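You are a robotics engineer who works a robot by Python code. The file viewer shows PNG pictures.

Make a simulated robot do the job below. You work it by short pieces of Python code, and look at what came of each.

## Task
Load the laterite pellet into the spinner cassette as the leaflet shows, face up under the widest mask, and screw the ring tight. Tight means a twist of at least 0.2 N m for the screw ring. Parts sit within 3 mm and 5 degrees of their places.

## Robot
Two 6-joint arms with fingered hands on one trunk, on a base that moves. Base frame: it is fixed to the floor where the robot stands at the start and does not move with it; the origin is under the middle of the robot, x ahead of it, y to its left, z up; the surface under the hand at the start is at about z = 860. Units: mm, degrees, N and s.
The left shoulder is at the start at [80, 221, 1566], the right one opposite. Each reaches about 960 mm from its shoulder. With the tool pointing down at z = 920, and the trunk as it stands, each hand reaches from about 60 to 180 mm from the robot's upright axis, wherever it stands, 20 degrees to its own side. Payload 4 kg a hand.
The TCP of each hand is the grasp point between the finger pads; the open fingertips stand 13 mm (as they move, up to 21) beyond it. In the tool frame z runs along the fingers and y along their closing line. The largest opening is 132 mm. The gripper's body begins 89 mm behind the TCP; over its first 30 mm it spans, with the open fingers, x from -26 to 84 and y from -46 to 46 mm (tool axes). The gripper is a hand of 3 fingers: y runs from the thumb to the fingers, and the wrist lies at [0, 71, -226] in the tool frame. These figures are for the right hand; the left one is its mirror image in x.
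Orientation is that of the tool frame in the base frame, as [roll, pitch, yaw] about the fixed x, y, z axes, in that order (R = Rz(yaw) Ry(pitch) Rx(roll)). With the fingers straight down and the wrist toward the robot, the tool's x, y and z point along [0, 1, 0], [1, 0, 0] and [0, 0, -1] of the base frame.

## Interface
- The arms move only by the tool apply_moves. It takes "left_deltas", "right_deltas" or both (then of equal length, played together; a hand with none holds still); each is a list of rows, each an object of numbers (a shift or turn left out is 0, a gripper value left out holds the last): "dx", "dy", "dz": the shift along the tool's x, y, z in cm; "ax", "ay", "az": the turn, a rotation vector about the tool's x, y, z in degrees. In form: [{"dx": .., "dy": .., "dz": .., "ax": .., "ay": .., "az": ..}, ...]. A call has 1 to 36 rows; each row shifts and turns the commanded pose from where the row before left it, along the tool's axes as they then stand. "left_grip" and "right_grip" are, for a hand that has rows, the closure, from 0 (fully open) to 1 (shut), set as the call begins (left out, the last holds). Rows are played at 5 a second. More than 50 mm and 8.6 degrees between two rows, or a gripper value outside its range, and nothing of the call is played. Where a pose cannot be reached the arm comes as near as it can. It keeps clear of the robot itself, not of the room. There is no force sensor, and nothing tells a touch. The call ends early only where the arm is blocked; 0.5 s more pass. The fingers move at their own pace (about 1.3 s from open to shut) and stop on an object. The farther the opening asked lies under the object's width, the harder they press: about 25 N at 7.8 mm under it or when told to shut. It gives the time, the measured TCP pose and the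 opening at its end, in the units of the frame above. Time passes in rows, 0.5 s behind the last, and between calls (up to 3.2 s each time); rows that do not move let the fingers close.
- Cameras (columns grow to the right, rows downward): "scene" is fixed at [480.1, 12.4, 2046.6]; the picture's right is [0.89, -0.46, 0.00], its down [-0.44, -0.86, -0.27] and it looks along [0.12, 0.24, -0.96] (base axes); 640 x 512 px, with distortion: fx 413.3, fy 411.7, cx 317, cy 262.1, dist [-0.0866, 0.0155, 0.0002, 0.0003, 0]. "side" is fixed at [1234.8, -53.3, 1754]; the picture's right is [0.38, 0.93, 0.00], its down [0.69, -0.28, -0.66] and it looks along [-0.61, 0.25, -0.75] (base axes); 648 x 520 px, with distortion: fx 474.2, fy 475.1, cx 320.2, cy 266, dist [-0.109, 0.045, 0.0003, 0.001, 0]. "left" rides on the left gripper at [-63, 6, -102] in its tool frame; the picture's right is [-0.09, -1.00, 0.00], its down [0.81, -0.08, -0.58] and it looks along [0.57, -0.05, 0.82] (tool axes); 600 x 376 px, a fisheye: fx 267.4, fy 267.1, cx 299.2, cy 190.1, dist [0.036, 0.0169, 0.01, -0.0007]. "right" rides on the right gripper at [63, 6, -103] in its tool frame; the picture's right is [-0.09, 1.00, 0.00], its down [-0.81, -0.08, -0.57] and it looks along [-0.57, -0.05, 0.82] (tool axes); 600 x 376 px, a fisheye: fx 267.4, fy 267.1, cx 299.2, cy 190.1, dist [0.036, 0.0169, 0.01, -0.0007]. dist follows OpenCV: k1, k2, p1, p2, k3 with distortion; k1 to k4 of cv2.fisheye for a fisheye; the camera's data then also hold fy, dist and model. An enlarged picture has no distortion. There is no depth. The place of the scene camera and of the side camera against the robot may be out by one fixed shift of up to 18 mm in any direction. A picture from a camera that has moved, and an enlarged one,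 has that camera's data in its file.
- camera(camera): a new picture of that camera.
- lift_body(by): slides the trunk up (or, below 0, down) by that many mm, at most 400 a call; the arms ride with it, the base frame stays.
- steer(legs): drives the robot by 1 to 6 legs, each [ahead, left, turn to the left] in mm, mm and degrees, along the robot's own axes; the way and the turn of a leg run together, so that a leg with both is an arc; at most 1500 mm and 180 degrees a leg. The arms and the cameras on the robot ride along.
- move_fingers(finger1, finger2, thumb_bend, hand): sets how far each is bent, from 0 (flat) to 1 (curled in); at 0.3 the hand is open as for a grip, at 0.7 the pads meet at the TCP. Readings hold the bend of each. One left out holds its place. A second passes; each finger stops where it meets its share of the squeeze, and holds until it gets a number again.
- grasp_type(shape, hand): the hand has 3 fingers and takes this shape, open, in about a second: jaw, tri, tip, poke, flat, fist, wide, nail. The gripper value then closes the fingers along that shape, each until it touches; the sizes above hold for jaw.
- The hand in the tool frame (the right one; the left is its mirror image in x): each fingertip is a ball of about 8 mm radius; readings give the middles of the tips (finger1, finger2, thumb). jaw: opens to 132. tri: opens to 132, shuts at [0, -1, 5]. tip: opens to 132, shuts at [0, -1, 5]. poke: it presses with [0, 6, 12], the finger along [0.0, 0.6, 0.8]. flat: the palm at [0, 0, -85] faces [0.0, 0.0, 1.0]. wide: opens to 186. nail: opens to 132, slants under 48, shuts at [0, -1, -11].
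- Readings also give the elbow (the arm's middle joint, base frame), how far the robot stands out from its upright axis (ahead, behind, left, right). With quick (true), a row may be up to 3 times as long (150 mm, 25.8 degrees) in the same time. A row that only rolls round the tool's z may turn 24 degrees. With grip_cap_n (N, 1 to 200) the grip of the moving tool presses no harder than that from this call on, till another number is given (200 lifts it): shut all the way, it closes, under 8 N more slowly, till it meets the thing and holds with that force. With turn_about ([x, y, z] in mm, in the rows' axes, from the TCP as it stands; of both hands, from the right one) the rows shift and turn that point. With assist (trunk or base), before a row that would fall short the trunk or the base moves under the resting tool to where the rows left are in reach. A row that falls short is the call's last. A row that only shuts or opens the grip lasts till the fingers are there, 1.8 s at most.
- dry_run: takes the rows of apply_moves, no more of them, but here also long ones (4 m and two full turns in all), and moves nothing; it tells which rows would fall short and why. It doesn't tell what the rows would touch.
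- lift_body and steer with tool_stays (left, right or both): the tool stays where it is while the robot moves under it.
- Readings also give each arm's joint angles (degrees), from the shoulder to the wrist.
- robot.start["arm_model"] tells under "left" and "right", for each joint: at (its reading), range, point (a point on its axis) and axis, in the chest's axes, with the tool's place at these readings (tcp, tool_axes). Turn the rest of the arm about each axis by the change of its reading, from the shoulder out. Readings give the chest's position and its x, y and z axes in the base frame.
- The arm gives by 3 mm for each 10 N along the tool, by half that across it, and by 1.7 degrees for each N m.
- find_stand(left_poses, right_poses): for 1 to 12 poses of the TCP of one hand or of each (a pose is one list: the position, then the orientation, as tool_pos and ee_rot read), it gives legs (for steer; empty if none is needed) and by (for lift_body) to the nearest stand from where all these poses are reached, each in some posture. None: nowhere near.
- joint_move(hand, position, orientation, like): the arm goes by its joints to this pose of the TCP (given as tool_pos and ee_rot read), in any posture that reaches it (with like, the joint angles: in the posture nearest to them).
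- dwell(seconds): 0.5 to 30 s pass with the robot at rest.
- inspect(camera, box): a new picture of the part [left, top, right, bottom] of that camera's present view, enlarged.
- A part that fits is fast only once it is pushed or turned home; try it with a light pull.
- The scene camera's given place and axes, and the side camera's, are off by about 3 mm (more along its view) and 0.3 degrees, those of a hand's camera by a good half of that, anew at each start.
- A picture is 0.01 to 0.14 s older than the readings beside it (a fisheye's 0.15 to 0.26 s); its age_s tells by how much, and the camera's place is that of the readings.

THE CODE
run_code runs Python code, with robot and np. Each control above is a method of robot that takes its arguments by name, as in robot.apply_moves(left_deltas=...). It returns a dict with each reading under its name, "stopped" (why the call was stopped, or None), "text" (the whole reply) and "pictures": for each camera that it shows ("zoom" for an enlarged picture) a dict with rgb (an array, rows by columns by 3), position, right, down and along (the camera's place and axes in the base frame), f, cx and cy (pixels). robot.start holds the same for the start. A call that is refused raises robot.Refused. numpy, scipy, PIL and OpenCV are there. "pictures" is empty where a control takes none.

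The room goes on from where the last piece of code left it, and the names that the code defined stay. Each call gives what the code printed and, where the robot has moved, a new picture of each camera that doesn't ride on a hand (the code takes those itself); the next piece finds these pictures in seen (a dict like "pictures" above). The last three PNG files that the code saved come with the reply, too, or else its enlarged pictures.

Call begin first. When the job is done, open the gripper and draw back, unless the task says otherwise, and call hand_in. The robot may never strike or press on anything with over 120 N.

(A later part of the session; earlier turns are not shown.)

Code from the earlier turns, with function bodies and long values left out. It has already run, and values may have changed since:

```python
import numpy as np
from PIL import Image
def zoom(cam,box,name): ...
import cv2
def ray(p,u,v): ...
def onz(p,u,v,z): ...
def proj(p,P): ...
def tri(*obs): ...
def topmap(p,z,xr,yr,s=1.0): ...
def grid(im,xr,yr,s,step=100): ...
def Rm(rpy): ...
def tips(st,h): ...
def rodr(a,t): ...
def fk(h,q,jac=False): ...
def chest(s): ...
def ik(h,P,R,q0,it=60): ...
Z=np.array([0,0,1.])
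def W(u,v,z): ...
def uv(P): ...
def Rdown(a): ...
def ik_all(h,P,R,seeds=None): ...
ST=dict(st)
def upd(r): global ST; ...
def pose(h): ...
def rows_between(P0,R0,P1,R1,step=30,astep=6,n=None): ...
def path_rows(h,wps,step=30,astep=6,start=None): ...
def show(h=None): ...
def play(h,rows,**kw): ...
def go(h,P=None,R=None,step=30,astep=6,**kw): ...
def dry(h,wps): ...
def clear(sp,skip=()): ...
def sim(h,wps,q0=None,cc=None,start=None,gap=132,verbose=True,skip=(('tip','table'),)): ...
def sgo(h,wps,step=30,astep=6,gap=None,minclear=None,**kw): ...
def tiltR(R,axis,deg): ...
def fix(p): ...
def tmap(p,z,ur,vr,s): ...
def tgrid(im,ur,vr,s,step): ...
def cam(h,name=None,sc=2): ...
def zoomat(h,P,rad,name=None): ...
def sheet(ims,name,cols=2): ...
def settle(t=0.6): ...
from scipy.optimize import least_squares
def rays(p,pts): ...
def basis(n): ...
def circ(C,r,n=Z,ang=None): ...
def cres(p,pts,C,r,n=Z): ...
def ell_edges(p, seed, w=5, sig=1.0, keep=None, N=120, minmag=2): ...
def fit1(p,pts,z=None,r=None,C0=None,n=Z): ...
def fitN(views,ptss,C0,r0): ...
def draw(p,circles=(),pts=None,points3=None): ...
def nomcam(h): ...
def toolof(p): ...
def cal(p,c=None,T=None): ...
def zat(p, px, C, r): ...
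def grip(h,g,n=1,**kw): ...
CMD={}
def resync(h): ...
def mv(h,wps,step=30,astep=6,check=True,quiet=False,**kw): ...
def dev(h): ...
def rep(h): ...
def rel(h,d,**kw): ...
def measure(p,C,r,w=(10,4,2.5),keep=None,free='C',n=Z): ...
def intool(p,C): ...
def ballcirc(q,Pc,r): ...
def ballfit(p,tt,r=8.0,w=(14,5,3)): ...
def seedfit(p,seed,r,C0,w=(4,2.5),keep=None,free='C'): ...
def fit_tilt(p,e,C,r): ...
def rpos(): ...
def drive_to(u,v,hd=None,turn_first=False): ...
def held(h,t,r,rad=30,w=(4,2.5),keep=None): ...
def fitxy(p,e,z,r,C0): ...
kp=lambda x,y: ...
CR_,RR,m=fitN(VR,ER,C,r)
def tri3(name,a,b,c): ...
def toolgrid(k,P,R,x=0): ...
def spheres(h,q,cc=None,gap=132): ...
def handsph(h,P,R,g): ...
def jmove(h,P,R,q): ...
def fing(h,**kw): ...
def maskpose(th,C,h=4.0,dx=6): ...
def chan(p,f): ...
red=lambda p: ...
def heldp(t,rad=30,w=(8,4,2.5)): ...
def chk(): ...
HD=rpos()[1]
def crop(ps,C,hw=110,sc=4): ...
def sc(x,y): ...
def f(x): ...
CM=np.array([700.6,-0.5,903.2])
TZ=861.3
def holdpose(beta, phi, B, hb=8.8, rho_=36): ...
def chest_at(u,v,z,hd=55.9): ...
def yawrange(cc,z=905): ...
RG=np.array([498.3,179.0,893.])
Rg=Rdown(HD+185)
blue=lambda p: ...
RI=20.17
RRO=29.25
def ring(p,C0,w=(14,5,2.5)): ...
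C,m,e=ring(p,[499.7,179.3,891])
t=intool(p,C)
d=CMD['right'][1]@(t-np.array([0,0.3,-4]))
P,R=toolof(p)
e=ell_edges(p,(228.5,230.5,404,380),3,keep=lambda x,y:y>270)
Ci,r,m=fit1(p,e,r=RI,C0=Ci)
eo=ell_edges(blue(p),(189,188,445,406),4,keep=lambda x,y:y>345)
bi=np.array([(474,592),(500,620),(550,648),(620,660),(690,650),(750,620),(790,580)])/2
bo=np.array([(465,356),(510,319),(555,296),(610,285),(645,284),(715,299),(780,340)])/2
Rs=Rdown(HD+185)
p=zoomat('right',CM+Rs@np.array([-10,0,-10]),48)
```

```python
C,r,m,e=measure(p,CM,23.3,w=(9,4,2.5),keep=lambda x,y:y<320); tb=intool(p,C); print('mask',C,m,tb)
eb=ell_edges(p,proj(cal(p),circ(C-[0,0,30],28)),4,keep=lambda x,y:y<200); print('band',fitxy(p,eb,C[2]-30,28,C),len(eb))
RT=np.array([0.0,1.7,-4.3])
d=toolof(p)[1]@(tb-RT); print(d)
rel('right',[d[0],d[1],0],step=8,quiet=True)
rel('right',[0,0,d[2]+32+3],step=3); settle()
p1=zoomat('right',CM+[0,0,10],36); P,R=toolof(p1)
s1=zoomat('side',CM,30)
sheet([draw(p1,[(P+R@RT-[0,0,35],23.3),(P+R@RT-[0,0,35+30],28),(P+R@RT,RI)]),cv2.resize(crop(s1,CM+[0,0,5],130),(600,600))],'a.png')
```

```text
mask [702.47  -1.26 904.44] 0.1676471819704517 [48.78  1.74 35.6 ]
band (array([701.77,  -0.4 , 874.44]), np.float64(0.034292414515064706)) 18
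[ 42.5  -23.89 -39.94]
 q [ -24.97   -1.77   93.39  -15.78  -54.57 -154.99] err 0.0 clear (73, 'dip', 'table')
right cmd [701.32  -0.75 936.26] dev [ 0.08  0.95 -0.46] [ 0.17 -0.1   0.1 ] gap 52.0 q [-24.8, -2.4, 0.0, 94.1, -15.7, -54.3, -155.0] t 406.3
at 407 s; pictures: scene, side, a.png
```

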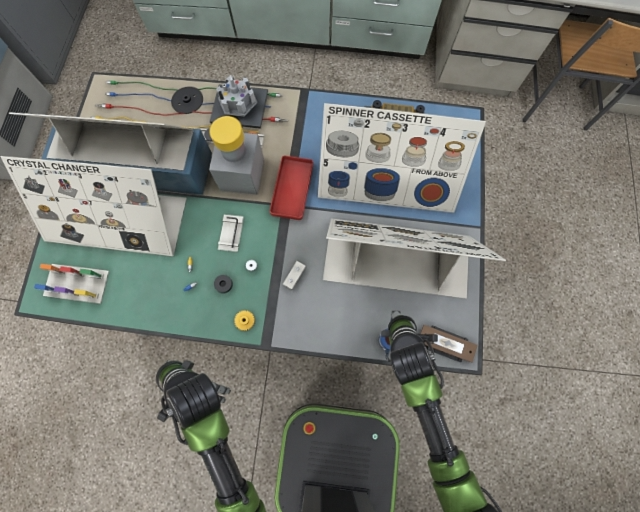

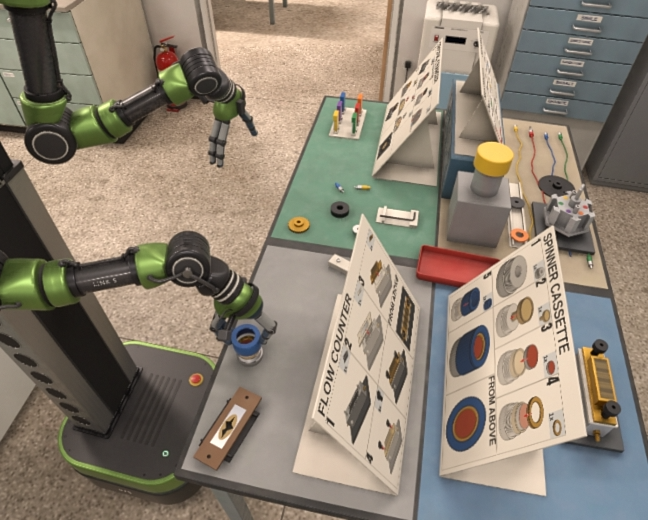

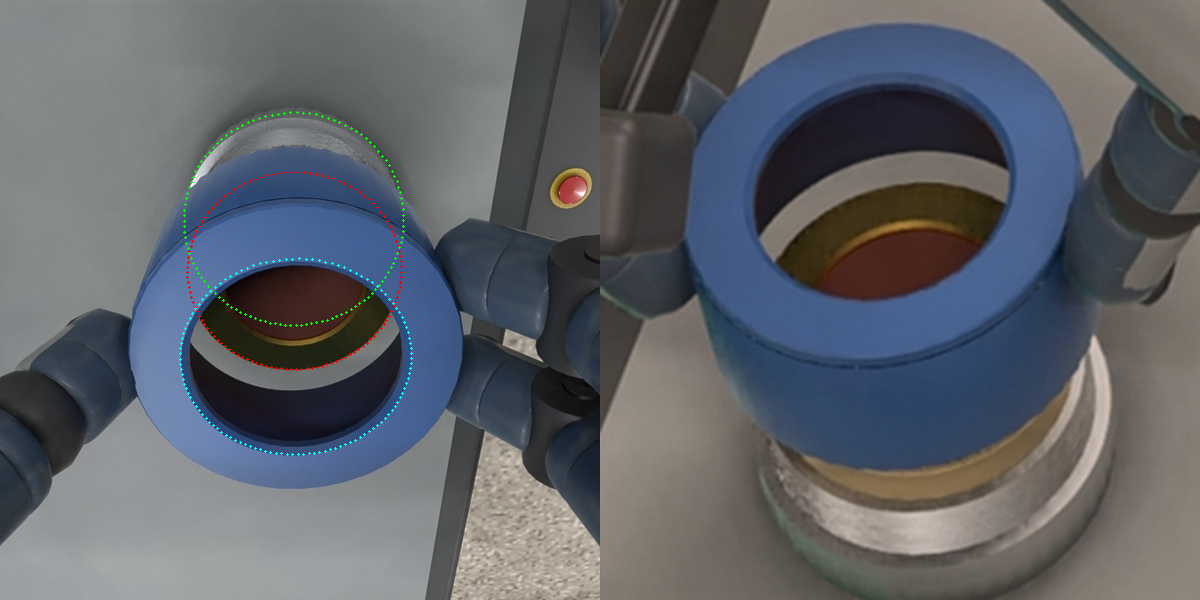

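```python
rel('right',[-0.4,0.5,0],quiet=True)
SB=[225,325,275,375]
def side():
    return fix(dict(robot.inspect(camera='side',box=[196,304,304,390])['pictures']['zoom']))
def sidefit(ps,C0,w=(8,4,2.5),r=18.96,keep=None):
    C=np.array(C0,float)
    for wi in w:
        e=ell_edges(ps,proj(ps,circ(C,r)),wi,keep=keep,minmag=4)
        C,m=fitxy(ps,e,C[2],r,C)
    return C,m,e
def ringside(ps,C0):
    # outline of the top face on the far side and the hole's near edge; returns the centre on the plane z=C0[2]
    b=blue(ps); C=np.array(C0,float)
    for wi in (12,5,2.5):
        c=proj(ps,C)[0]
        e1=ell_edges(b,proj(ps,circ(C-[0,0,0.3],RRO)),wi,keep=lambda x,y:y<c[1]-25,minmag=6)
        e2=ell_edges(b,proj(ps,circ(C-[0,0,1.5],18.96)),wi,keep=lambda x,y:y>c[1]+25,minmag=6)
        f=lambda x:np.r_[cres(ps,e1,np.r_[x,C[2]-0.3],RRO),cres(ps,e2,np.r_[x,C[2]-1.5],18.96) if len(e2) else []]
        s=least_squares(f,C[:2],loss='cauchy',f_scale=0.3 if wi<10 else 1); C=np.r_[s.x,C[2]]
    return C,np.median(abs(s.fun))
def along_z(ps,C,xy):
    # slide C along the line of sight to the given axis; returns height and the miss across
    o=np.array(ps['position']);d=C-o;t=((xy-o[:2])@d[:2])/(d[:2]@d[:2]);X=o+t*d;return X[2],np.cross(np.r_[d[:2],0]/np.linalg.norm(d[:2]),np.r_[X[:2]-xy,0])[2]
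settle(0.5); ps=side(); z0=CMD['right'][0][2]+4.3
C,m=ringside(ps,np.r_[CM[:2],z0]); AX=C[:2].copy(); print(C,m)
for dz in (10,6,2,2,1.5,1.5,1.5,1.5):
    rel('right',[0,0,-dz],step=2,quiet=True); settle(0.5)
    zc=CMD['right'][0][2]+4.3; ps=side(); C,m=ringside(ps,np.r_[AX,zc]); zz,lat=along_z(ps,C,AX)
    print('cmd top %.1f seen %.2f lag %.2f lat %.2f m %.2f'%(zc,zz,zz-zc,lat,m),dev('right'))
    if zz-zc>1.2: break
p1=zoomat('right',CM+[0,0,10],36)
sheet([p1,cv2.resize(crop(dict(ps,rgb=draw(ps,[(C,RRO)])),CM,130),(600,600))],'a.png')
```

```text
[700.9   -0.2  940.56] 0.2119397748279681
cmd top 930.6 seen 933.02 lag 2.46 lat -0.43 m 0.23 (array([0.78, 0.55, 1.94]), array([ 0.17, -0.1 ,  0.1 ]))
at 409 s; pictures: scene, side, a.png
```

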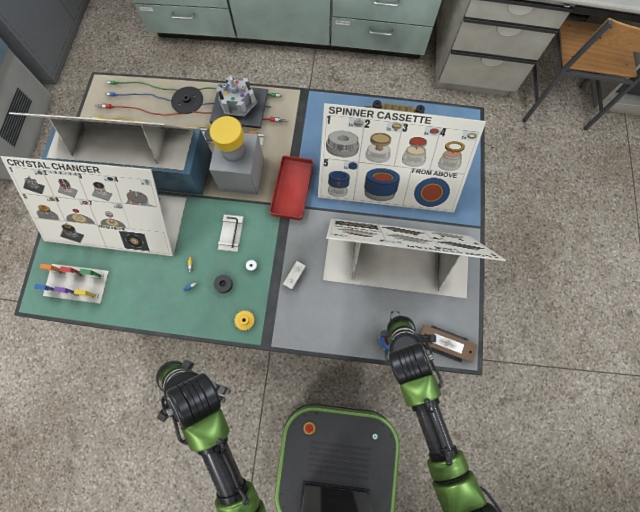

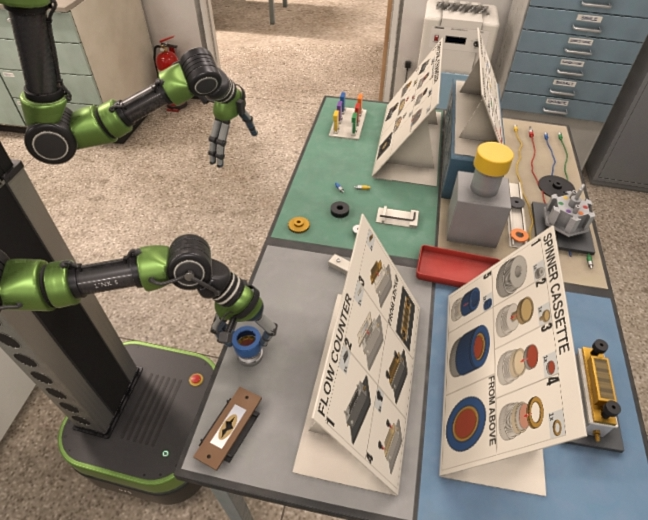

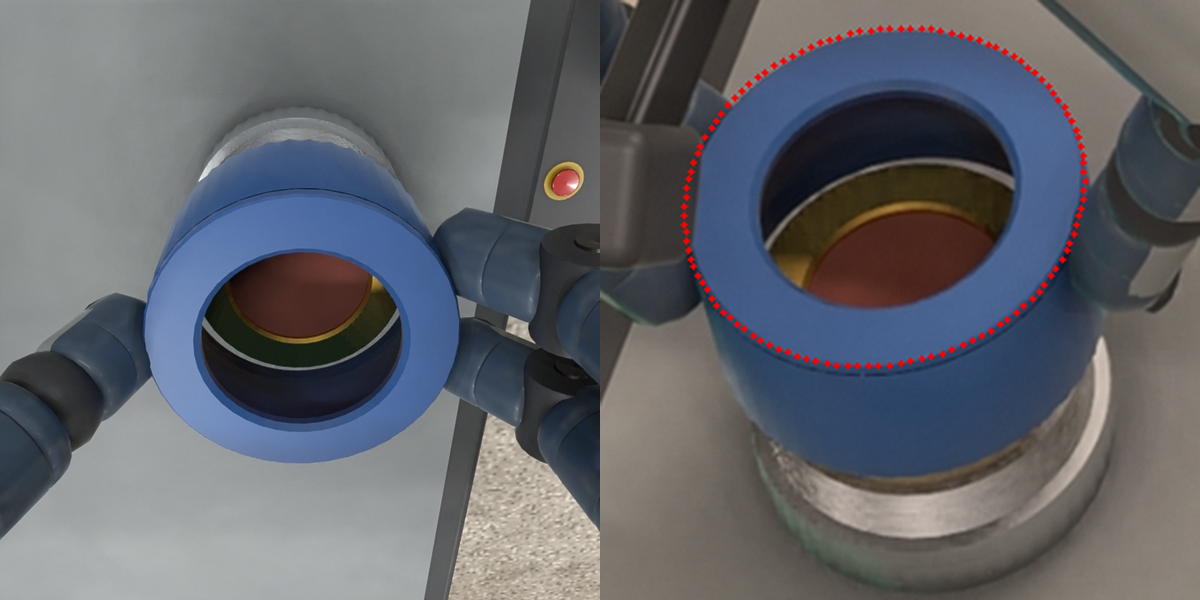

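```python
def ringside(ps,C0,dbg=None):
    C=np.array(C0,float); a=ps['rgb'].astype(float)
    b=dict(ps); b['rgb']=np.repeat(np.clip(a[...,2]-a[...,0],0,255)[...,None]*2,3,2)
    for wi in (10,4,2.5):
        c=proj(ps,C)[0]
        e1=ell_edges(b,proj(ps,circ(C-[0,0,0.3],RRO)),wi,keep=lambda x,y:y<c[1]-45,minmag=10)
        e2=ell_edges(b,proj(ps,circ(C-[0,0,1.5],18.96)),wi,keep=lambda x,y:y>c[1]+25,minmag=10)
        f=lambda x:np.r_[cres(ps,e1,np.r_[x[:2],C[2]-0.3],RRO) if len(e1) else [],cres(ps,e2,np.r_[x[:2],C[2]-1.5],18.96+x[2]) if len(e2) else [],x[2]]
        s=least_squares(f,np.r_[C[:2],0],loss='cauchy',f_scale=0.3 if wi<10 else 1); C=np.r_[s.x[:2],C[2]]
    if dbg is not None: dbg.append(cv2.resize(crop(dict(ps,rgb=draw(ps,[],np.vstack([e1,e2]))),C,110),(600,600)))
    return C,np.median(abs(s.fun))
dbg=[]
print(ringside(s1,np.r_[CM[:2],940.56],dbg),ringside(ps,np.r_[CM[:2],930.56],dbg))
P,R=toolof(p1); e=ell_edges(p1,proj(cal(p1),circ(P+R@RT,RI)),4,keep=lambda x,y:y>290); Ci,r,m=fit1(p1,e,r=RI,C0=P+R@RT); print('in hand',intool(p1,Ci),fit_tilt(p1,e,Ci,RI)[1:])
sheet(dbg,'a.png')
```

```text
(array([701.56,  -0.14, 940.56]), np.float64(0.10228776127842742)) (array([699.64,   0.33, 930.56]), np.float64(0.14891389717224257))
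in hand [-0.42  1.66 -4.14] (array([-0.82, -0.73]), np.float64(0.02791299544306014))
at 409 s; pictures: a.png
```

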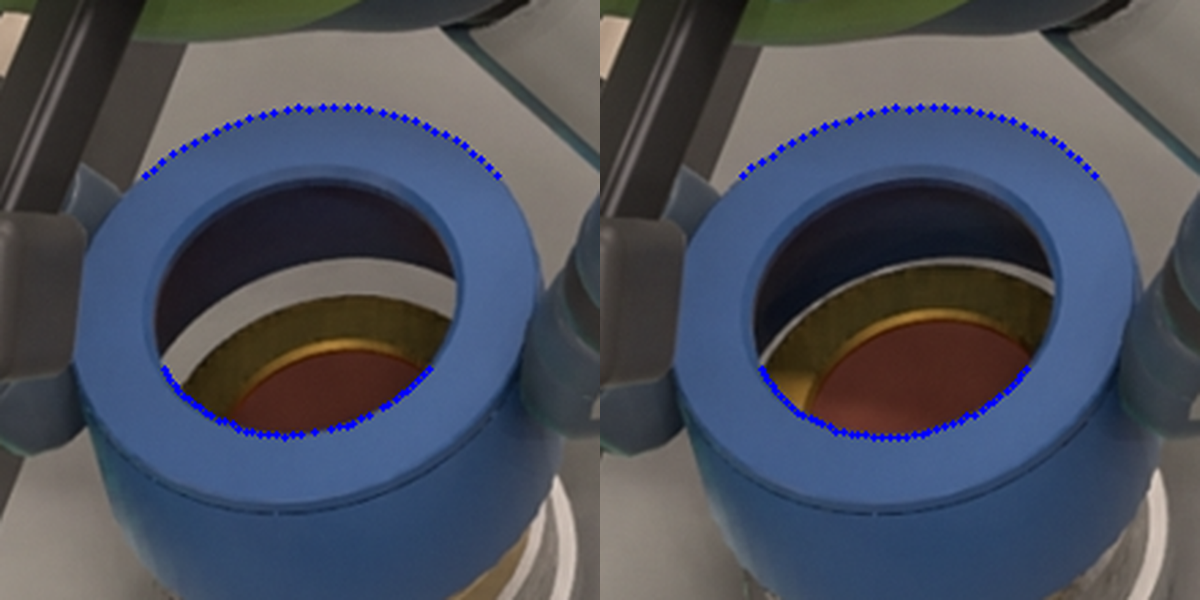

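```python
def armsph(h,q,g):
    s=spheres(h,q,gap=60)[:12]; c,CR=chest(ST); P,R,_=fk(h,q)
    return s
def mutual(sl,sr):
    best=(1e9,)
    for n,p,r in sl:
        for n2,p2,r2 in sr:
            d=np.linalg.norm(p-p2)-r-r2
            if d<best[0]: best=(round(d),n,n2)
    return best
def full(h,P,R,q0,g):
    c,CR=chest(ST); q,e=ik(h,CR.T@(P-c),CR.T@R,q0,80)
    return spheres(h,q,gap=60)[:12]+handsph(h,P,R,g),q,e
BETA,PHI=15,22
Ph,Rh=holdpose(BETA,PHI,CM)
sl,ql,e=full('left',Ph,Rh,[-17,2,0,53,84,-59,-23],[74,34,34]); print(ql,e,clear(sl,skip=(('tip','table'),)))
for n,p_,r_ in sl[10:]: print(n,'r %.0f h %.0f..%.0f'%(np.linalg.norm(p_[:2]-CM[:2]),p_[2]-r_-TZ,p_[2]+r_-TZ),'dir %.0f'%((np.degrees(np.arctan2(*(p_[:2]-CM[:2])[::-1]))-HD)%360))
q=np.array(ST['right_joint angles'])
for a in range(185,60,-15):
    sr,q,e=full('right',np.r_[CM[:2],904],Rdown(HD+a),q,[44,44,44]); print(a,round(e),mutual(sl,sr),clear(sr))
Ppre=Ph-Rh[:,2]*70+[0,0,25]
sim('left',[(W(250,230,980),tiltR(Rdown(HD-110),[0,0,1],30)),(Ppre+W(-60,-40,60),Rh),(Ppre,Rh),(Ph,Rh)],start=CMD['left'],gap=100)
```

```text
[-17.53   0.4    0.    56.6   81.39 -58.76 -18.34] 0.002200064376392612 (7, 'dip', 'table')
wrist r 218 h 46..178 dir 121
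flange r 162 h 40..130 dir 131
body r 103 h 23..83 dir 150
body r 126 h 32..92 dir 148
body r 100 h 25..85 dir 140
body r 123 h 35..95 dir 140
body r 100 h 28..88 dir 130
body r 123 h 38..98 dir 132
cam r 76 h 96..138 dir 144
tip r 71 h 29..45 dir 40
dip r 66 h 32..50 dir 49
knuck r 63 h 40..62 dir 76
prox r 67 h 47..69 dir 101
tip r 35 h 1..17 dir 49
dip r 50 h 7..25 dir 61
knuck r 68 h 17..39 dir 83
prox r 75 h 24..46 dir 104
tip r 35 h 0..18 dir 228
tmid r 53 h 7..27 dir 200
tknuck r 77 h 13..37 dir 188
tprox r 81 h 23..45 dir 173
185 0 (4, 'tmid', 'tip') (30, 'tip', 'table')
170 0 (2, 'cam', 'prox') (30, 'tip', 'table')
155 0 (1, 'cam', 'prox') (30, 'tip', 'table')
140 0 (2, 'cam', 'prox') (30, 'tip', 'table')
125 0 (-3, 'prox', 'dip') (30, 'tip', 'table')
110 0 (-8, 'prox', 'dip') (30, 'tip', 'table')
95 0 (-12, 'knuck', 'dip') (30, 'tip', 'table')
80 0 (-10, 'knuck', 'dip') (30, 'tip', 'table')
65 0 (-15, 'knuck', 'dip') (30, 'tip', 'table')
 q [  -4.27  -19.55  116.79  -40.05 -104.68  -83.9 ] err 0.0 clear (141, 'dip', 'table')
 q [  2.79 -23.99  99.29  68.37 -81.59  -5.02] err 48.2 clear (121, 'dip', 'table')
 q [-11.62 -13.68  80.75  74.03 -66.03  -8.5 ] err 0.0 clear (61, 'dip', 'table')
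 q [-17.53   0.39  56.61  81.38 -58.75 -18.33] err 0.0 clear (5, 'tmid', 'table')
at 409 s; pictures: none, as the robot has not moved
```

```python
c,CR=chest(ST)
Pw=Ppre+W(-130,-50,90)
qt,e=ik('left',CR.T@(Pw-c),CR.T@Rh,[0,-24,0,99,68,-81,-5],80); print(qt,e,uv(Pw))
q0=np.array(ST['left_joint angles']); sr=spheres('right',np.array(ST['right_joint angles']),gap=52)
for t in np.linspace(0,1,7):
    q=q0+(qt-q0)*t; P,R,_=fk('left',q); s_=spheres('left',q,gap=132); print(uv(c+CR@P),clear(s_),mutual(s_,sr))
jmove('left',Pw,Rh,qt)
grip('left',0.3)
mv('left',[(Ppre,Rh)],step=20); settle()
pl=cam('left','a.png'); l1=zoomat('left',CM,45,'b.png')
```

```text
[  22.5   -24.65    0.    104.98   64.08 -101.23   -8.23] 0.001707308332846879 [ 407.13  290.8  1018.67]
[ 121.07  228.65 1059.2 ] (201, 'tip', 'table') (267, 'upper', 'upper')
[ 202.4   263.38 1027.32] (142, 'tip', 'table') (261, 'tip', 'wrist')
[ 271.96  288.63 1020.13] (110, 'tip', 'table') (198, 'tip', 'wrist')
[ 322.7   304.83 1024.16] (101, 'tip', 'table') (162, 'tip', 'wrist')
[ 356.88  311.51 1027.47] (110, 'tip', 'table') (159, 'tip', 'wrist')
[ 382.4   307.25 1024.77] (131, 'tip', 'table') (152, 'tip', 'knuck')
[ 407.12  290.83 1018.67] (149, 'tip', 'table') (131, 'tip', 'knuck')
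Traceback (most recent call last):
  File "code81", line 7, in <module>
    jmove('left',Pw,Rh,qt)
    ~~~~~^^^^^^^^^^^^^^^^^
  File "code44", line 2, in jmove
    r=upd(robot.joint_move(hand=h,position=[float(x) for x in P],orientation=[float(x) for x in Rot.from_matrix(R).as_euler('xyz',degrees=True)],like=[float(x) for x in q]))
          ~~~~~~~~~~~~~~~~^^^^^^^^^^^^^^^^^^^^^^^^^^^^^^^^^^^^^^^^^^^^^^^^^^^^^^^^^^^^^^^^^^^^^^^^^^^^^^^^^^^^^^^^^^^^^^^^^^^^^^^^^^^^^^^^^^^^^^^^^^^^^^^^^^^^^^^^^^^^^^^^^^
Refused: it found no way there; nothing moved
at 409 s; pictures: scene, side
```

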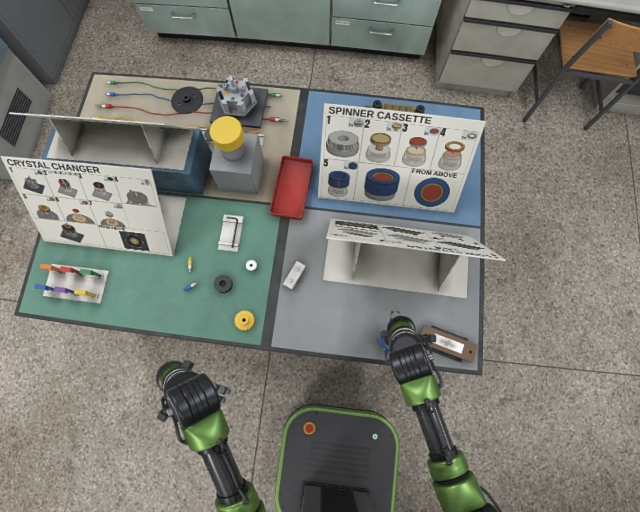

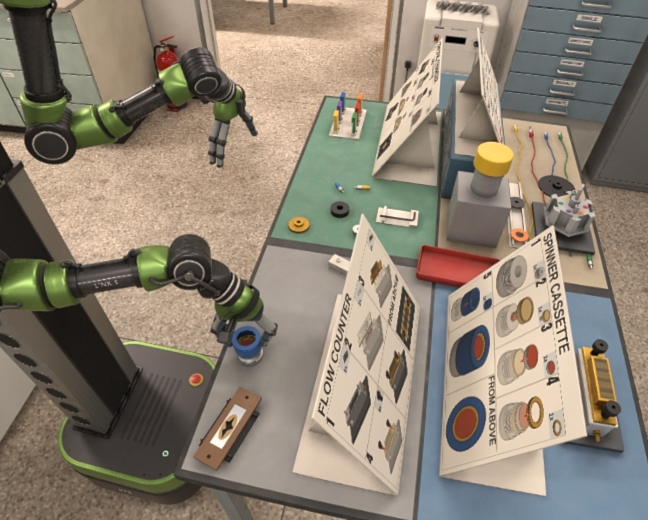

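```python
def jpath(h,qt,Pt,Rt,n=14):
    c,CR=chest(ST); q0=np.array(ST[h+'_joint angles']); wps=[]
    for t in np.linspace(0,1,n+1)[1:-1]:
        P,R,_=fk(h,q0+(qt-q0)*t); wps.append((c+CR@P,CR@R))
    return wps+[(Pt,Rt)]
wps=jpath('left',qt,Pw,Rh)
rows=path_rows('left',wps,45,8,start=CMD['left']); print(len(rows))
print(robot.dry_run(left_deltas=rows)['text'])
```

```text
28
left hand would fall short: row 28 (row 28: the arm would meet the robot's body; short by 6.0 mm and 6.0 degrees; the last pose is in reach with the trunk moved by -650.0 mm; with assist the robot looks for a place from which the rows are in reach)
left fingertips at the last pose, as now bent (base frame): [[495.0, 84.0, 1041.0], [486.0, 86.0, 1019.0], [518.0, -60.0, 1006.0]]
at 409 s; pictures: scene, side
```

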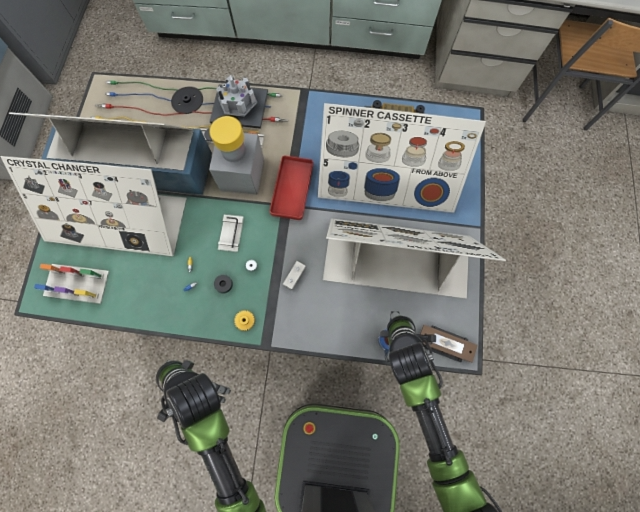

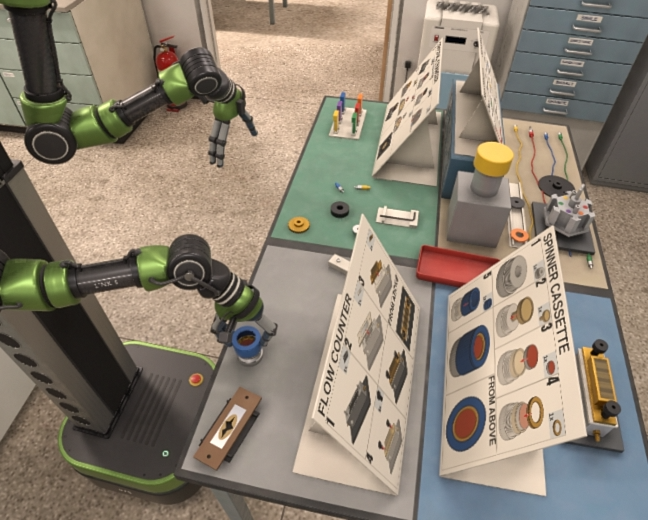

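```python
Pw=Ppre+W(-90,10,70)
qt,e=ik('left',CR.T@(Pw-c),CR.T@Rh,[0,-24,0,99,68,-81,-5],80); print(qt,e,uv(Pw))
wps=jpath('left',qt,Pw,Rh,12)
rows=path_rows('left',wps+[(Ppre,Rh),(Ph,Rh)],45,8.4,start=CMD['left']); print(len(rows))
rr_=robot.dry_run(left_deltas=rows); print(rr_['text'])
if 'fall short' not in rr_['text']:
    grip('left',0.3)
    mv('left',wps+[(Ppre,Rh)],step=20,astep=6,quiet=True); settle(); rep('left')
    pl=cam('left','a.png'); l1=zoomat('left',CM,45,'b.png')
```

```text
[  9.   -16.87   0.    96.    66.88 -88.65  -3.79] 0.0002842332182044902 [447.13 350.8  998.67]
29
every row is in reach
left fingertips at the last pose, as now bent (base frame): [[693.0, 69.0, 900.0], [684.0, 71.0, 878.0], [716.0, -75.0, 865.0]]
left grip 0.3 gap 90.7 [0.42, 0.42, 0.43] [[-12.4, 53.7, 4.8], [11.7, 53.2, 4.9], [0.6, -55.6, 4.4]] [229.1, 124.9, 1057.2]
left cmd [635.84 -18.93 928.67] dev [-0.64 -1.37  3.33] [-0.13 -0.05 -0.02] gap 93.4 q [-12.0, -14.4, 0.0, 82.0, 74.0, -65.9, -8.1] t 421.3
at 421 s; pictures: scene, side, a.png, b.png
```

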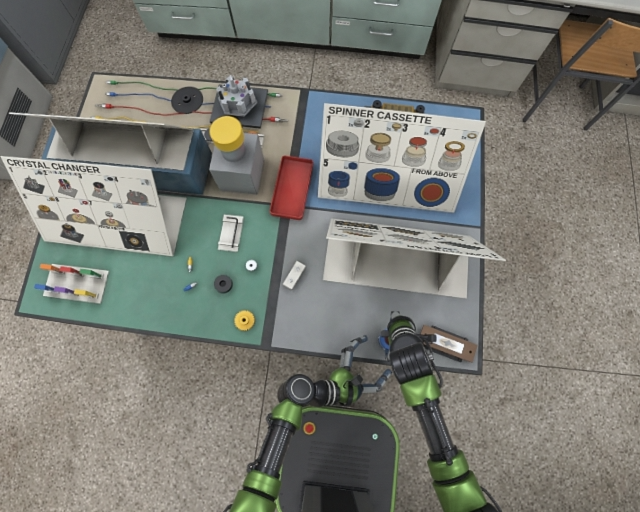

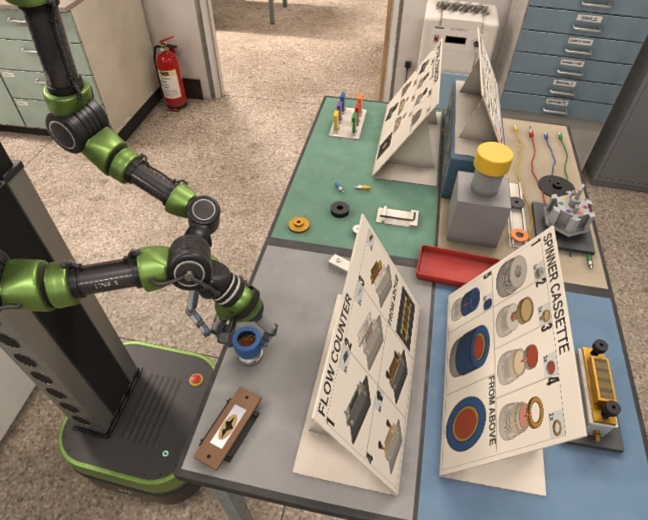

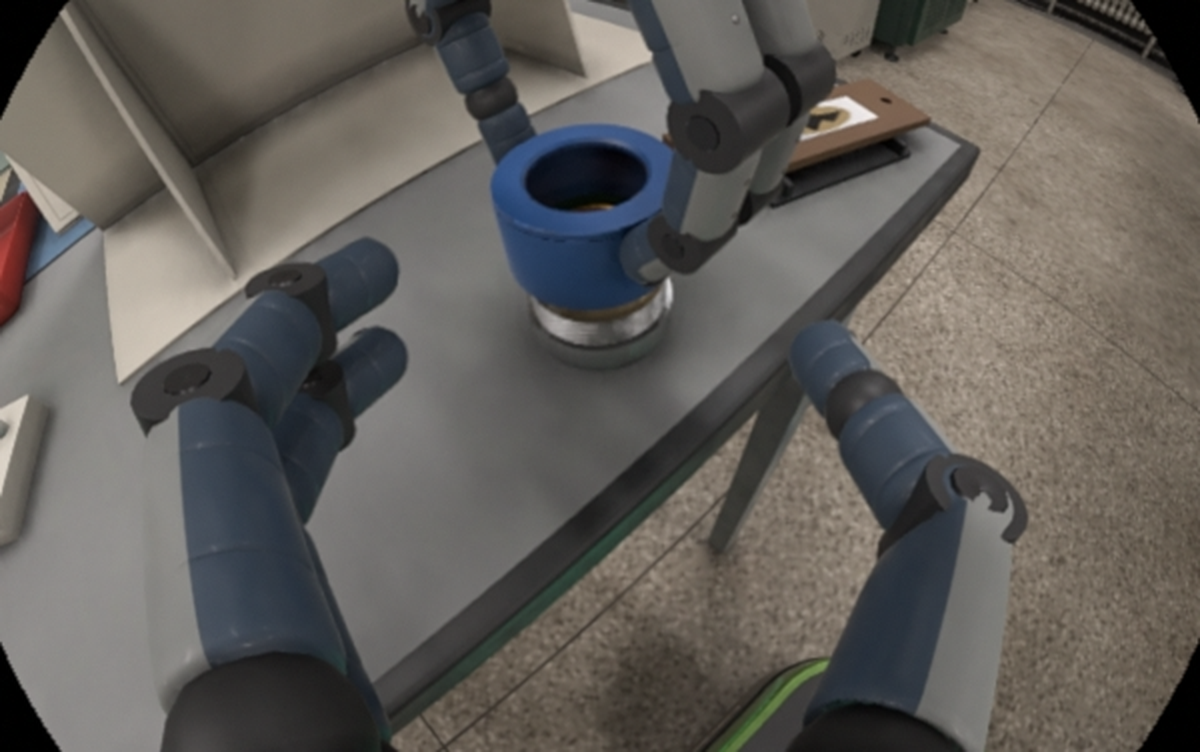

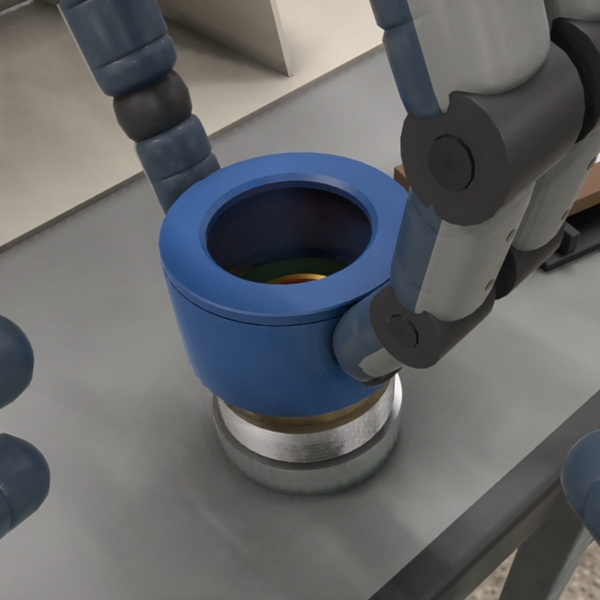

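```python
LB=None
def lview():
    z=dict(robot.inspect(camera='left',box=[228,50,372,194])['pictures']['zoom'])
    for k in('position','right','down','along'): z[k]=LCAM[k]
    return z
LCAM=cal(l1)
l2=lview(); print(l2['rgb'].shape,l2['f'])
Image.fromarray(l2['rgb']).resize((1200,1200),Image.LANCZOS).save('a.png')
```

```text
(600, 600, 3) 999.7
at 421 s; pictures: a.png
```

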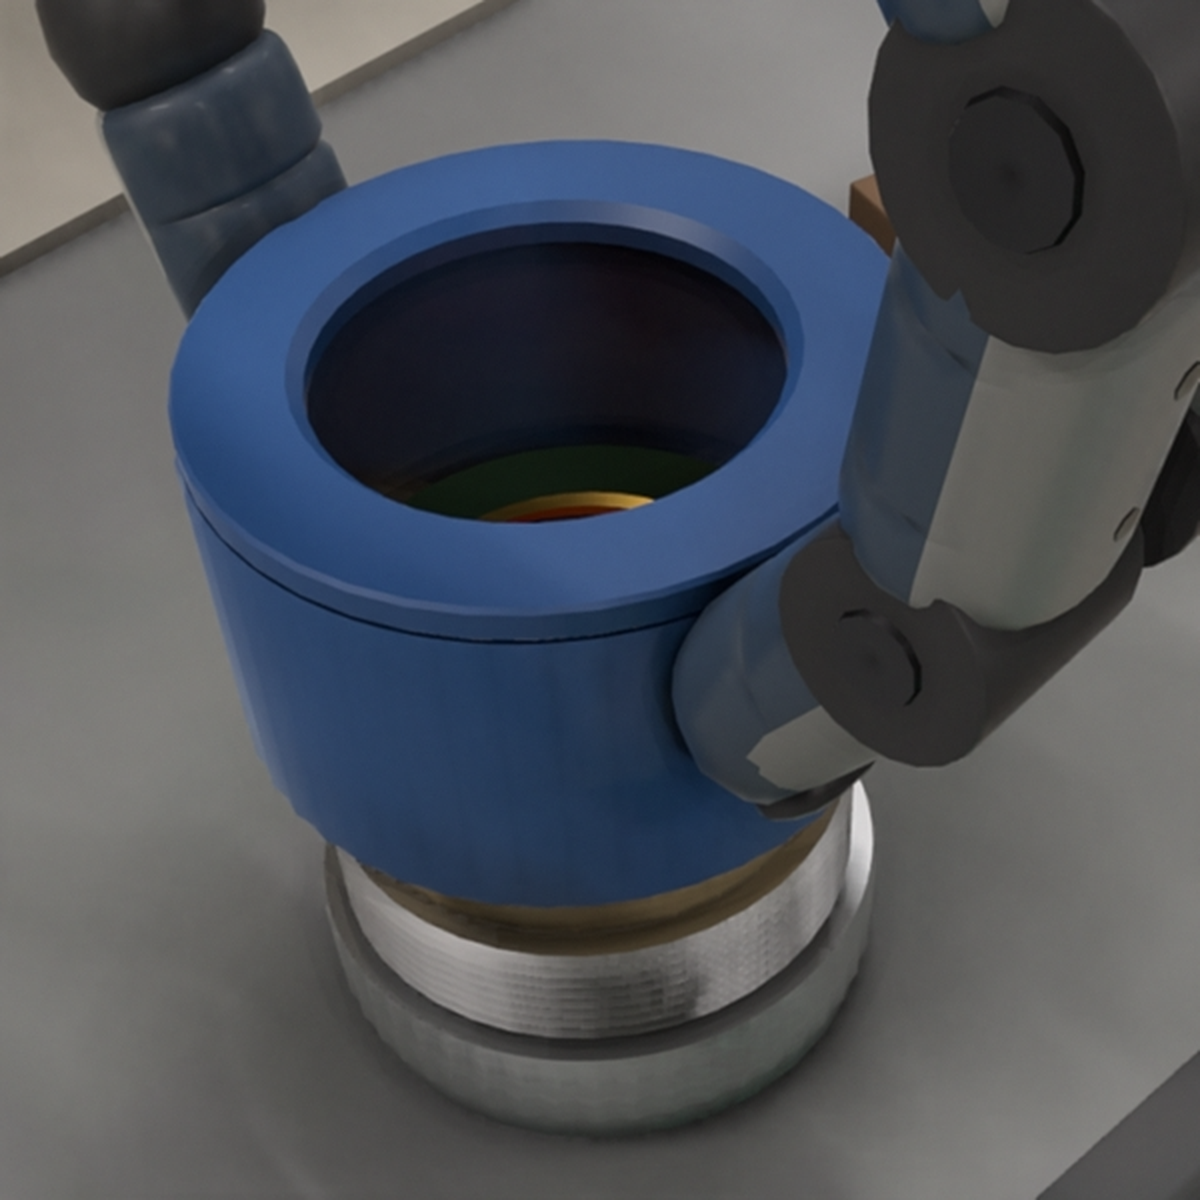

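```python
H=lambda L:(np.array(L,float)-0.5)/2
pr_=H([(286,385),(300,330),(360,265),(450,218),(560,199),(660,208),(740,245),(795,310),(803,350),(780,420),(700,482),(600,517),(500,521),(400,497),(320,447)])
def lring(p,C0,w=(3,2)):
    C=np.array(C0,float)
    for wi in w:
        e=ell_edges(p,proj(p,circ(C,RI)),wi,minmag=1.2); C,r,m=fit1(p,e,r=RI,C0=C)
    return C,m,e
C,r,m=fit1(l2,pr_,r=RI,C0=np.r_[CM[:2],931]); Cr,m,e=lring(l2,C); print('ring',Cr,m,fit_tilt(l2,e,Cr,RI))
pb_=H([(327,870),(345,945),(410,1010),(500,1049),(600,1060),(700,1041),(790,992),(855,915),(873,850)])
pt_=H([(336,850),(370,935),(450,1005),(600,1039),(740,1000),(825,920),(853,820)])
Cb,r,m=fit1(l2,pb_,r=28,C0=np.r_[CM[:2],873]); print('band',Cb,m)
for zz in (872,873.3,875): print(zz,fit1(l2,pb_,z=zz),fit1(l2,pt_,z=zz))
print('ring rel',Cr-Cb)
# side camera: band top edge and ring
ps=side(); Cs_,m=ringside(ps,np.r_[CM[:2],931.]); print('side ring at 931',Cs_)
eb=ell_edges(ps,proj(ps,circ(np.r_[700.5,0,873.3],28)),4,keep=lambda x,y,c=proj(ps,np.r_[700.5,0,873.3])[0]:y>c[1]+10); print('side band',fitxy(ps,eb,873.3,28,CM),len(eb))
sheet([draw(l2,[(Cr,RI),(Cb,28),(Cr-[0,0,32],29.7)]),cv2.resize(crop(dict(ps,rgb=draw(ps,[],eb)),CM,130),(600,600))],'a.png')
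```

```text
ring [699.16  -0.57 931.92] 0.12753342829039482 (array([699.18,  -0.68, 931.93]), array([ 0.22, -0.79]), np.float64(0.0343260493522628))
band [701.02  -0.36 874.01] 0.054066740930565516
872 (array([702.76,   0.19, 872.  ]), np.float64(28.36506890799364), np.float64(0.054441967137684344)) (array([703.46,   0.35, 872.  ]), np.float64(26.40731586515382), np.float64(0.21131829360937004))
873.3 (array([701.63,  -0.17, 873.3 ]), np.float64(28.127776697808585), np.float64(0.05402449801665554)) (array([702.32,  -0.01, 873.3 ]), np.float64(26.187600414071863), np.float64(0.21117749253291507))
875 (array([700.15,  -0.64, 875.  ]), np.float64(27.817470673249193), np.float64(0.05347766519689756)) (array([700.83,  -0.48, 875.  ]), np.float64(25.900264920900227), np.float64(0.21097487031530449))
ring rel [-1.86 -0.21 57.92]
side ring at 931 [701.05   0.78 931.  ]
side band (array([699.98,   0.08, 873.3 ]), np.float64(0.6438817211323205)) 29
at 421 s; pictures: a.png
```

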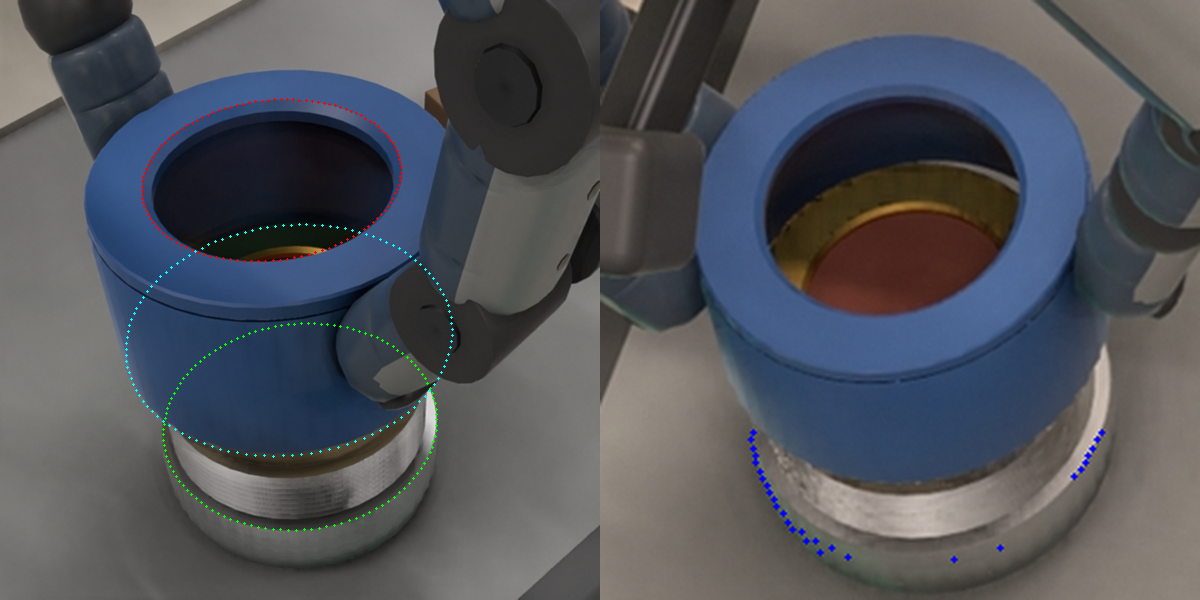

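```python
settle(); rep('right'); l2=lview(); Cr,m,e=lring(l2,Cr); Cr0=Cr.copy(); zc0=CMD['right'][0][2]; print(Cr)
def track(Cg):
    l=lview(); best=None
    for dz in (0,1,2,-1):
        C,m,e=lring(l,Cg+[0,0,dz],w=(4,3,2)); sc=np.sum(np.abs(cres(l,e,C,RI))<0.15)
        if best is None or sc>best[0]: best=(sc,C,m,e)
    return best[1],best[2],l,best[3]
for dz in (6,4,2,2,1.5,1.5,1.5,1.5):
    rel('right',[0,0,-dz],step=2,quiet=True); settle(1.0)
    Cr,m,l,e=track(Cr-[0,0,dz]); exp=Cr0[2]+CMD['right'][0][2]-zc0
    print('exp %.1f'%exp,Cr,'lag %.2f m %.2f'%(Cr[2]-exp,m),fit_tilt(l,e,Cr,RI)[1],dev('right'))
    if Cr[2]-exp>1.3: break
Image.fromarray(draw(l,[(Cr,RI),(Cb,28)])).resize((1200,1200),Image.LANCZOS).save('a.png')
```

```text
right cmd [700.92  -0.25 926.26] dev [0.18 1.45 0.14] [ 0.17 -0.1   0.1 ] gap 52.0 q [-24.9, -2.2, 0.0, 92.4, -16.1, -52.8, -154.4] t 421.9
[699.06  -0.55 931.94]
exp 925.9 [699.49   0.28 926.33] lag 0.39 m 0.10 [ 0.1  -0.66] (array([1.58, 1.75, 0.94]), array([ 0.17, -0.1 ,  0.1 ]))
exp 921.9 [700.28  -0.33 921.63] lag -0.31 m 0.10 [ 0.14 -0.66] (array([2.58, 1.45, 0.24]), array([ 0.17, -0.1 ,  0.1 ]))
exp 919.9 [700.1   -0.4  919.94] lag 0.00 m 0.09 [ 0.15 -0.68] (array([1.38, 0.55, 1.34]), array([ 0.17, -0.1 ,  0.1 ]))
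exp 917.9 [701.37  -0.13 917.91] lag -0.03 m 0.10 [ 0.73 -0.34] (array([ 0.98, -0.15,  1.44]), array([ 0.09, -0.05,  0.1 ]))
exp 916.4 [701.76   0.1  915.17] lag -1.27 m 0.13 [ 0.78 -0.78] (array([1.28, 0.35, 0.84]), array([ 0.17, -0.1 ,  0.1 ]))
exp 914.9 [699.88  -0.61 914.17] lag -0.77 m 0.06 [-0.03 -0.26] (array([ 1.48,  0.15, -0.36]), array([ 0.17, -0.1 ,  0.1 ]))
exp 913.4 [699.82  -0.49 914.03] lag 0.59 m 0.05 [-0.   -0.08] (array([1.48, 0.15, 0.74]), array([ 0.17, -0.1 ,  0.1 ]))
exp 911.9 [699.73  -0.49 914.06] lag 2.12 m 0.05 [-0.03 -0.14] (array([ 0.68, -0.15,  2.24]), array([ 0.26, -0.15,  0.1 ]))
at 434 s; pictures: scene, side, a.png
```

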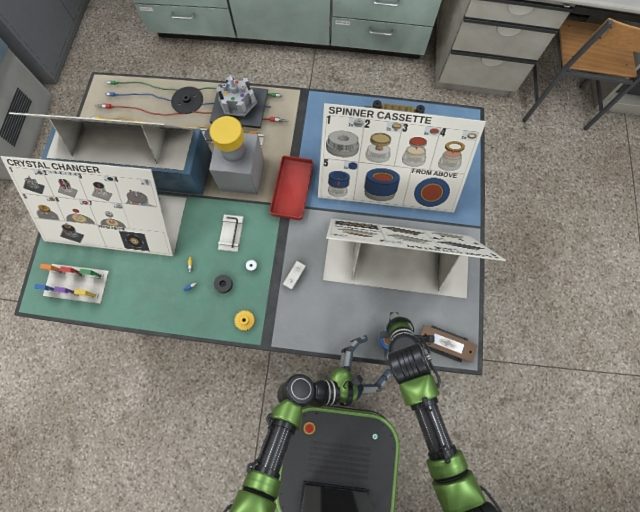

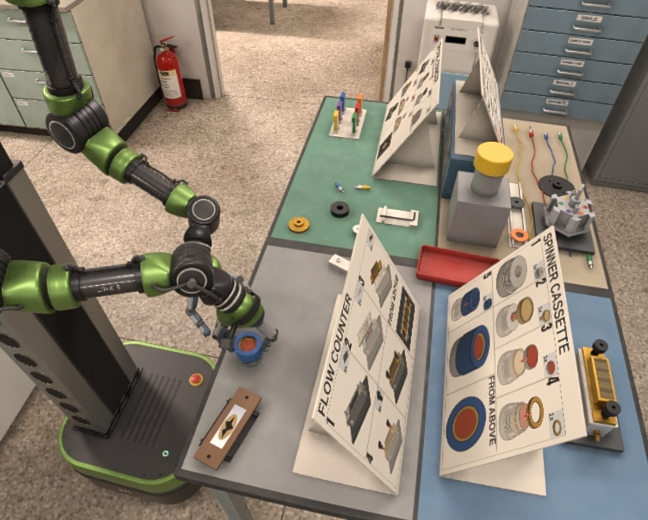

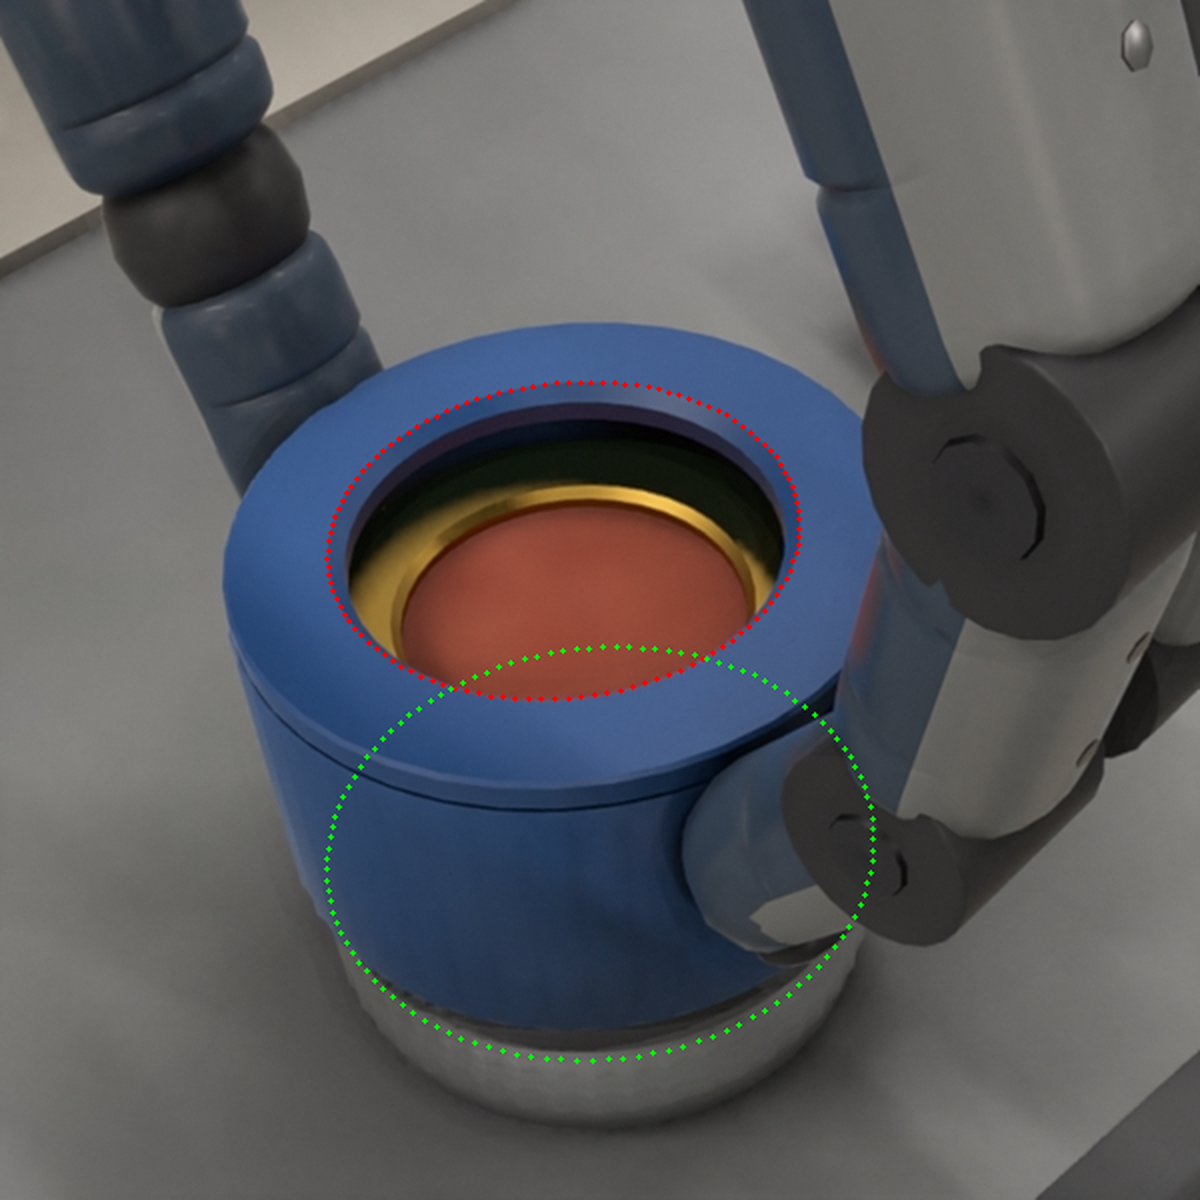

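```python
def turn(deg,dz=0,about=None,astep=5,**kw):
    P0,R0=CMD['right']; t=np.r_[RT[:2],0] if about is None else np.r_[about,0]; A=P0+R0@t
    n=int(np.ceil(abs(deg)/astep)); wps=[]
    for i in range(1,n+1):
        R=tiltR(R0,Z,-deg*i/n); wps.append((A-R@t+[0,0,dz*i/n],R))
    return mv('right',wps,step=40,astep=astep+0.01,quiet=True,**kw)
def yaw(): y=CMD['right'][1][:,1]; return (np.degrees(np.arctan2(y[1],y[0]))-HD)%360
RT=np.array([-0.3,1.7,-4.2])
def band(l): return l['rgb'][480:580,150:450]
ims=[band(lview())]; L=[]
for deg in (3,3,24,30):
    turn(deg); settle(0.8); Cr,m,l,e=track(Cr); print('yaw %.0f'%yaw(),Cr,'m %.2f'%m,fit_tilt(l,e,Cr,RI)[1],dev('right')); ims.append(band(l)); L.append(l)
sheet([cv2.resize(i,None,fx=3,fy=3,interpolation=cv2.INTER_CUBIC) for i in ims],'a.png',1); sheet(L,'b.png')
```

```text
yaw 182 [699.43  -0.31 914.02] m 0.05 [-0.07 -0.13] (array([0.41, 0.01, 2.14]), array([ 0.31, -0.08,  0.2 ]))
yaw 179 [699.7   -0.32 913.91] m 0.05 [-0.08 -0.11] (array([ 0.35, -0.02,  2.04]), array([ 0.16, -0.12,  0.5 ]))
yaw 155 [699.09  -0.78 914.73] m 0.10 [0.47 0.28] (array([-0.14,  0.18,  2.14]), array([0.22, 0.02, 0.2 ]))
yaw 125 [701.35  -0.09 912.67] m 0.04 [-0.1  -0.12] (array([0.87, 0.97, 1.74]), array([ 0.3, -0.1,  0.4]))
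at 442 s; pictures: scene, side, a.png, b.png
```

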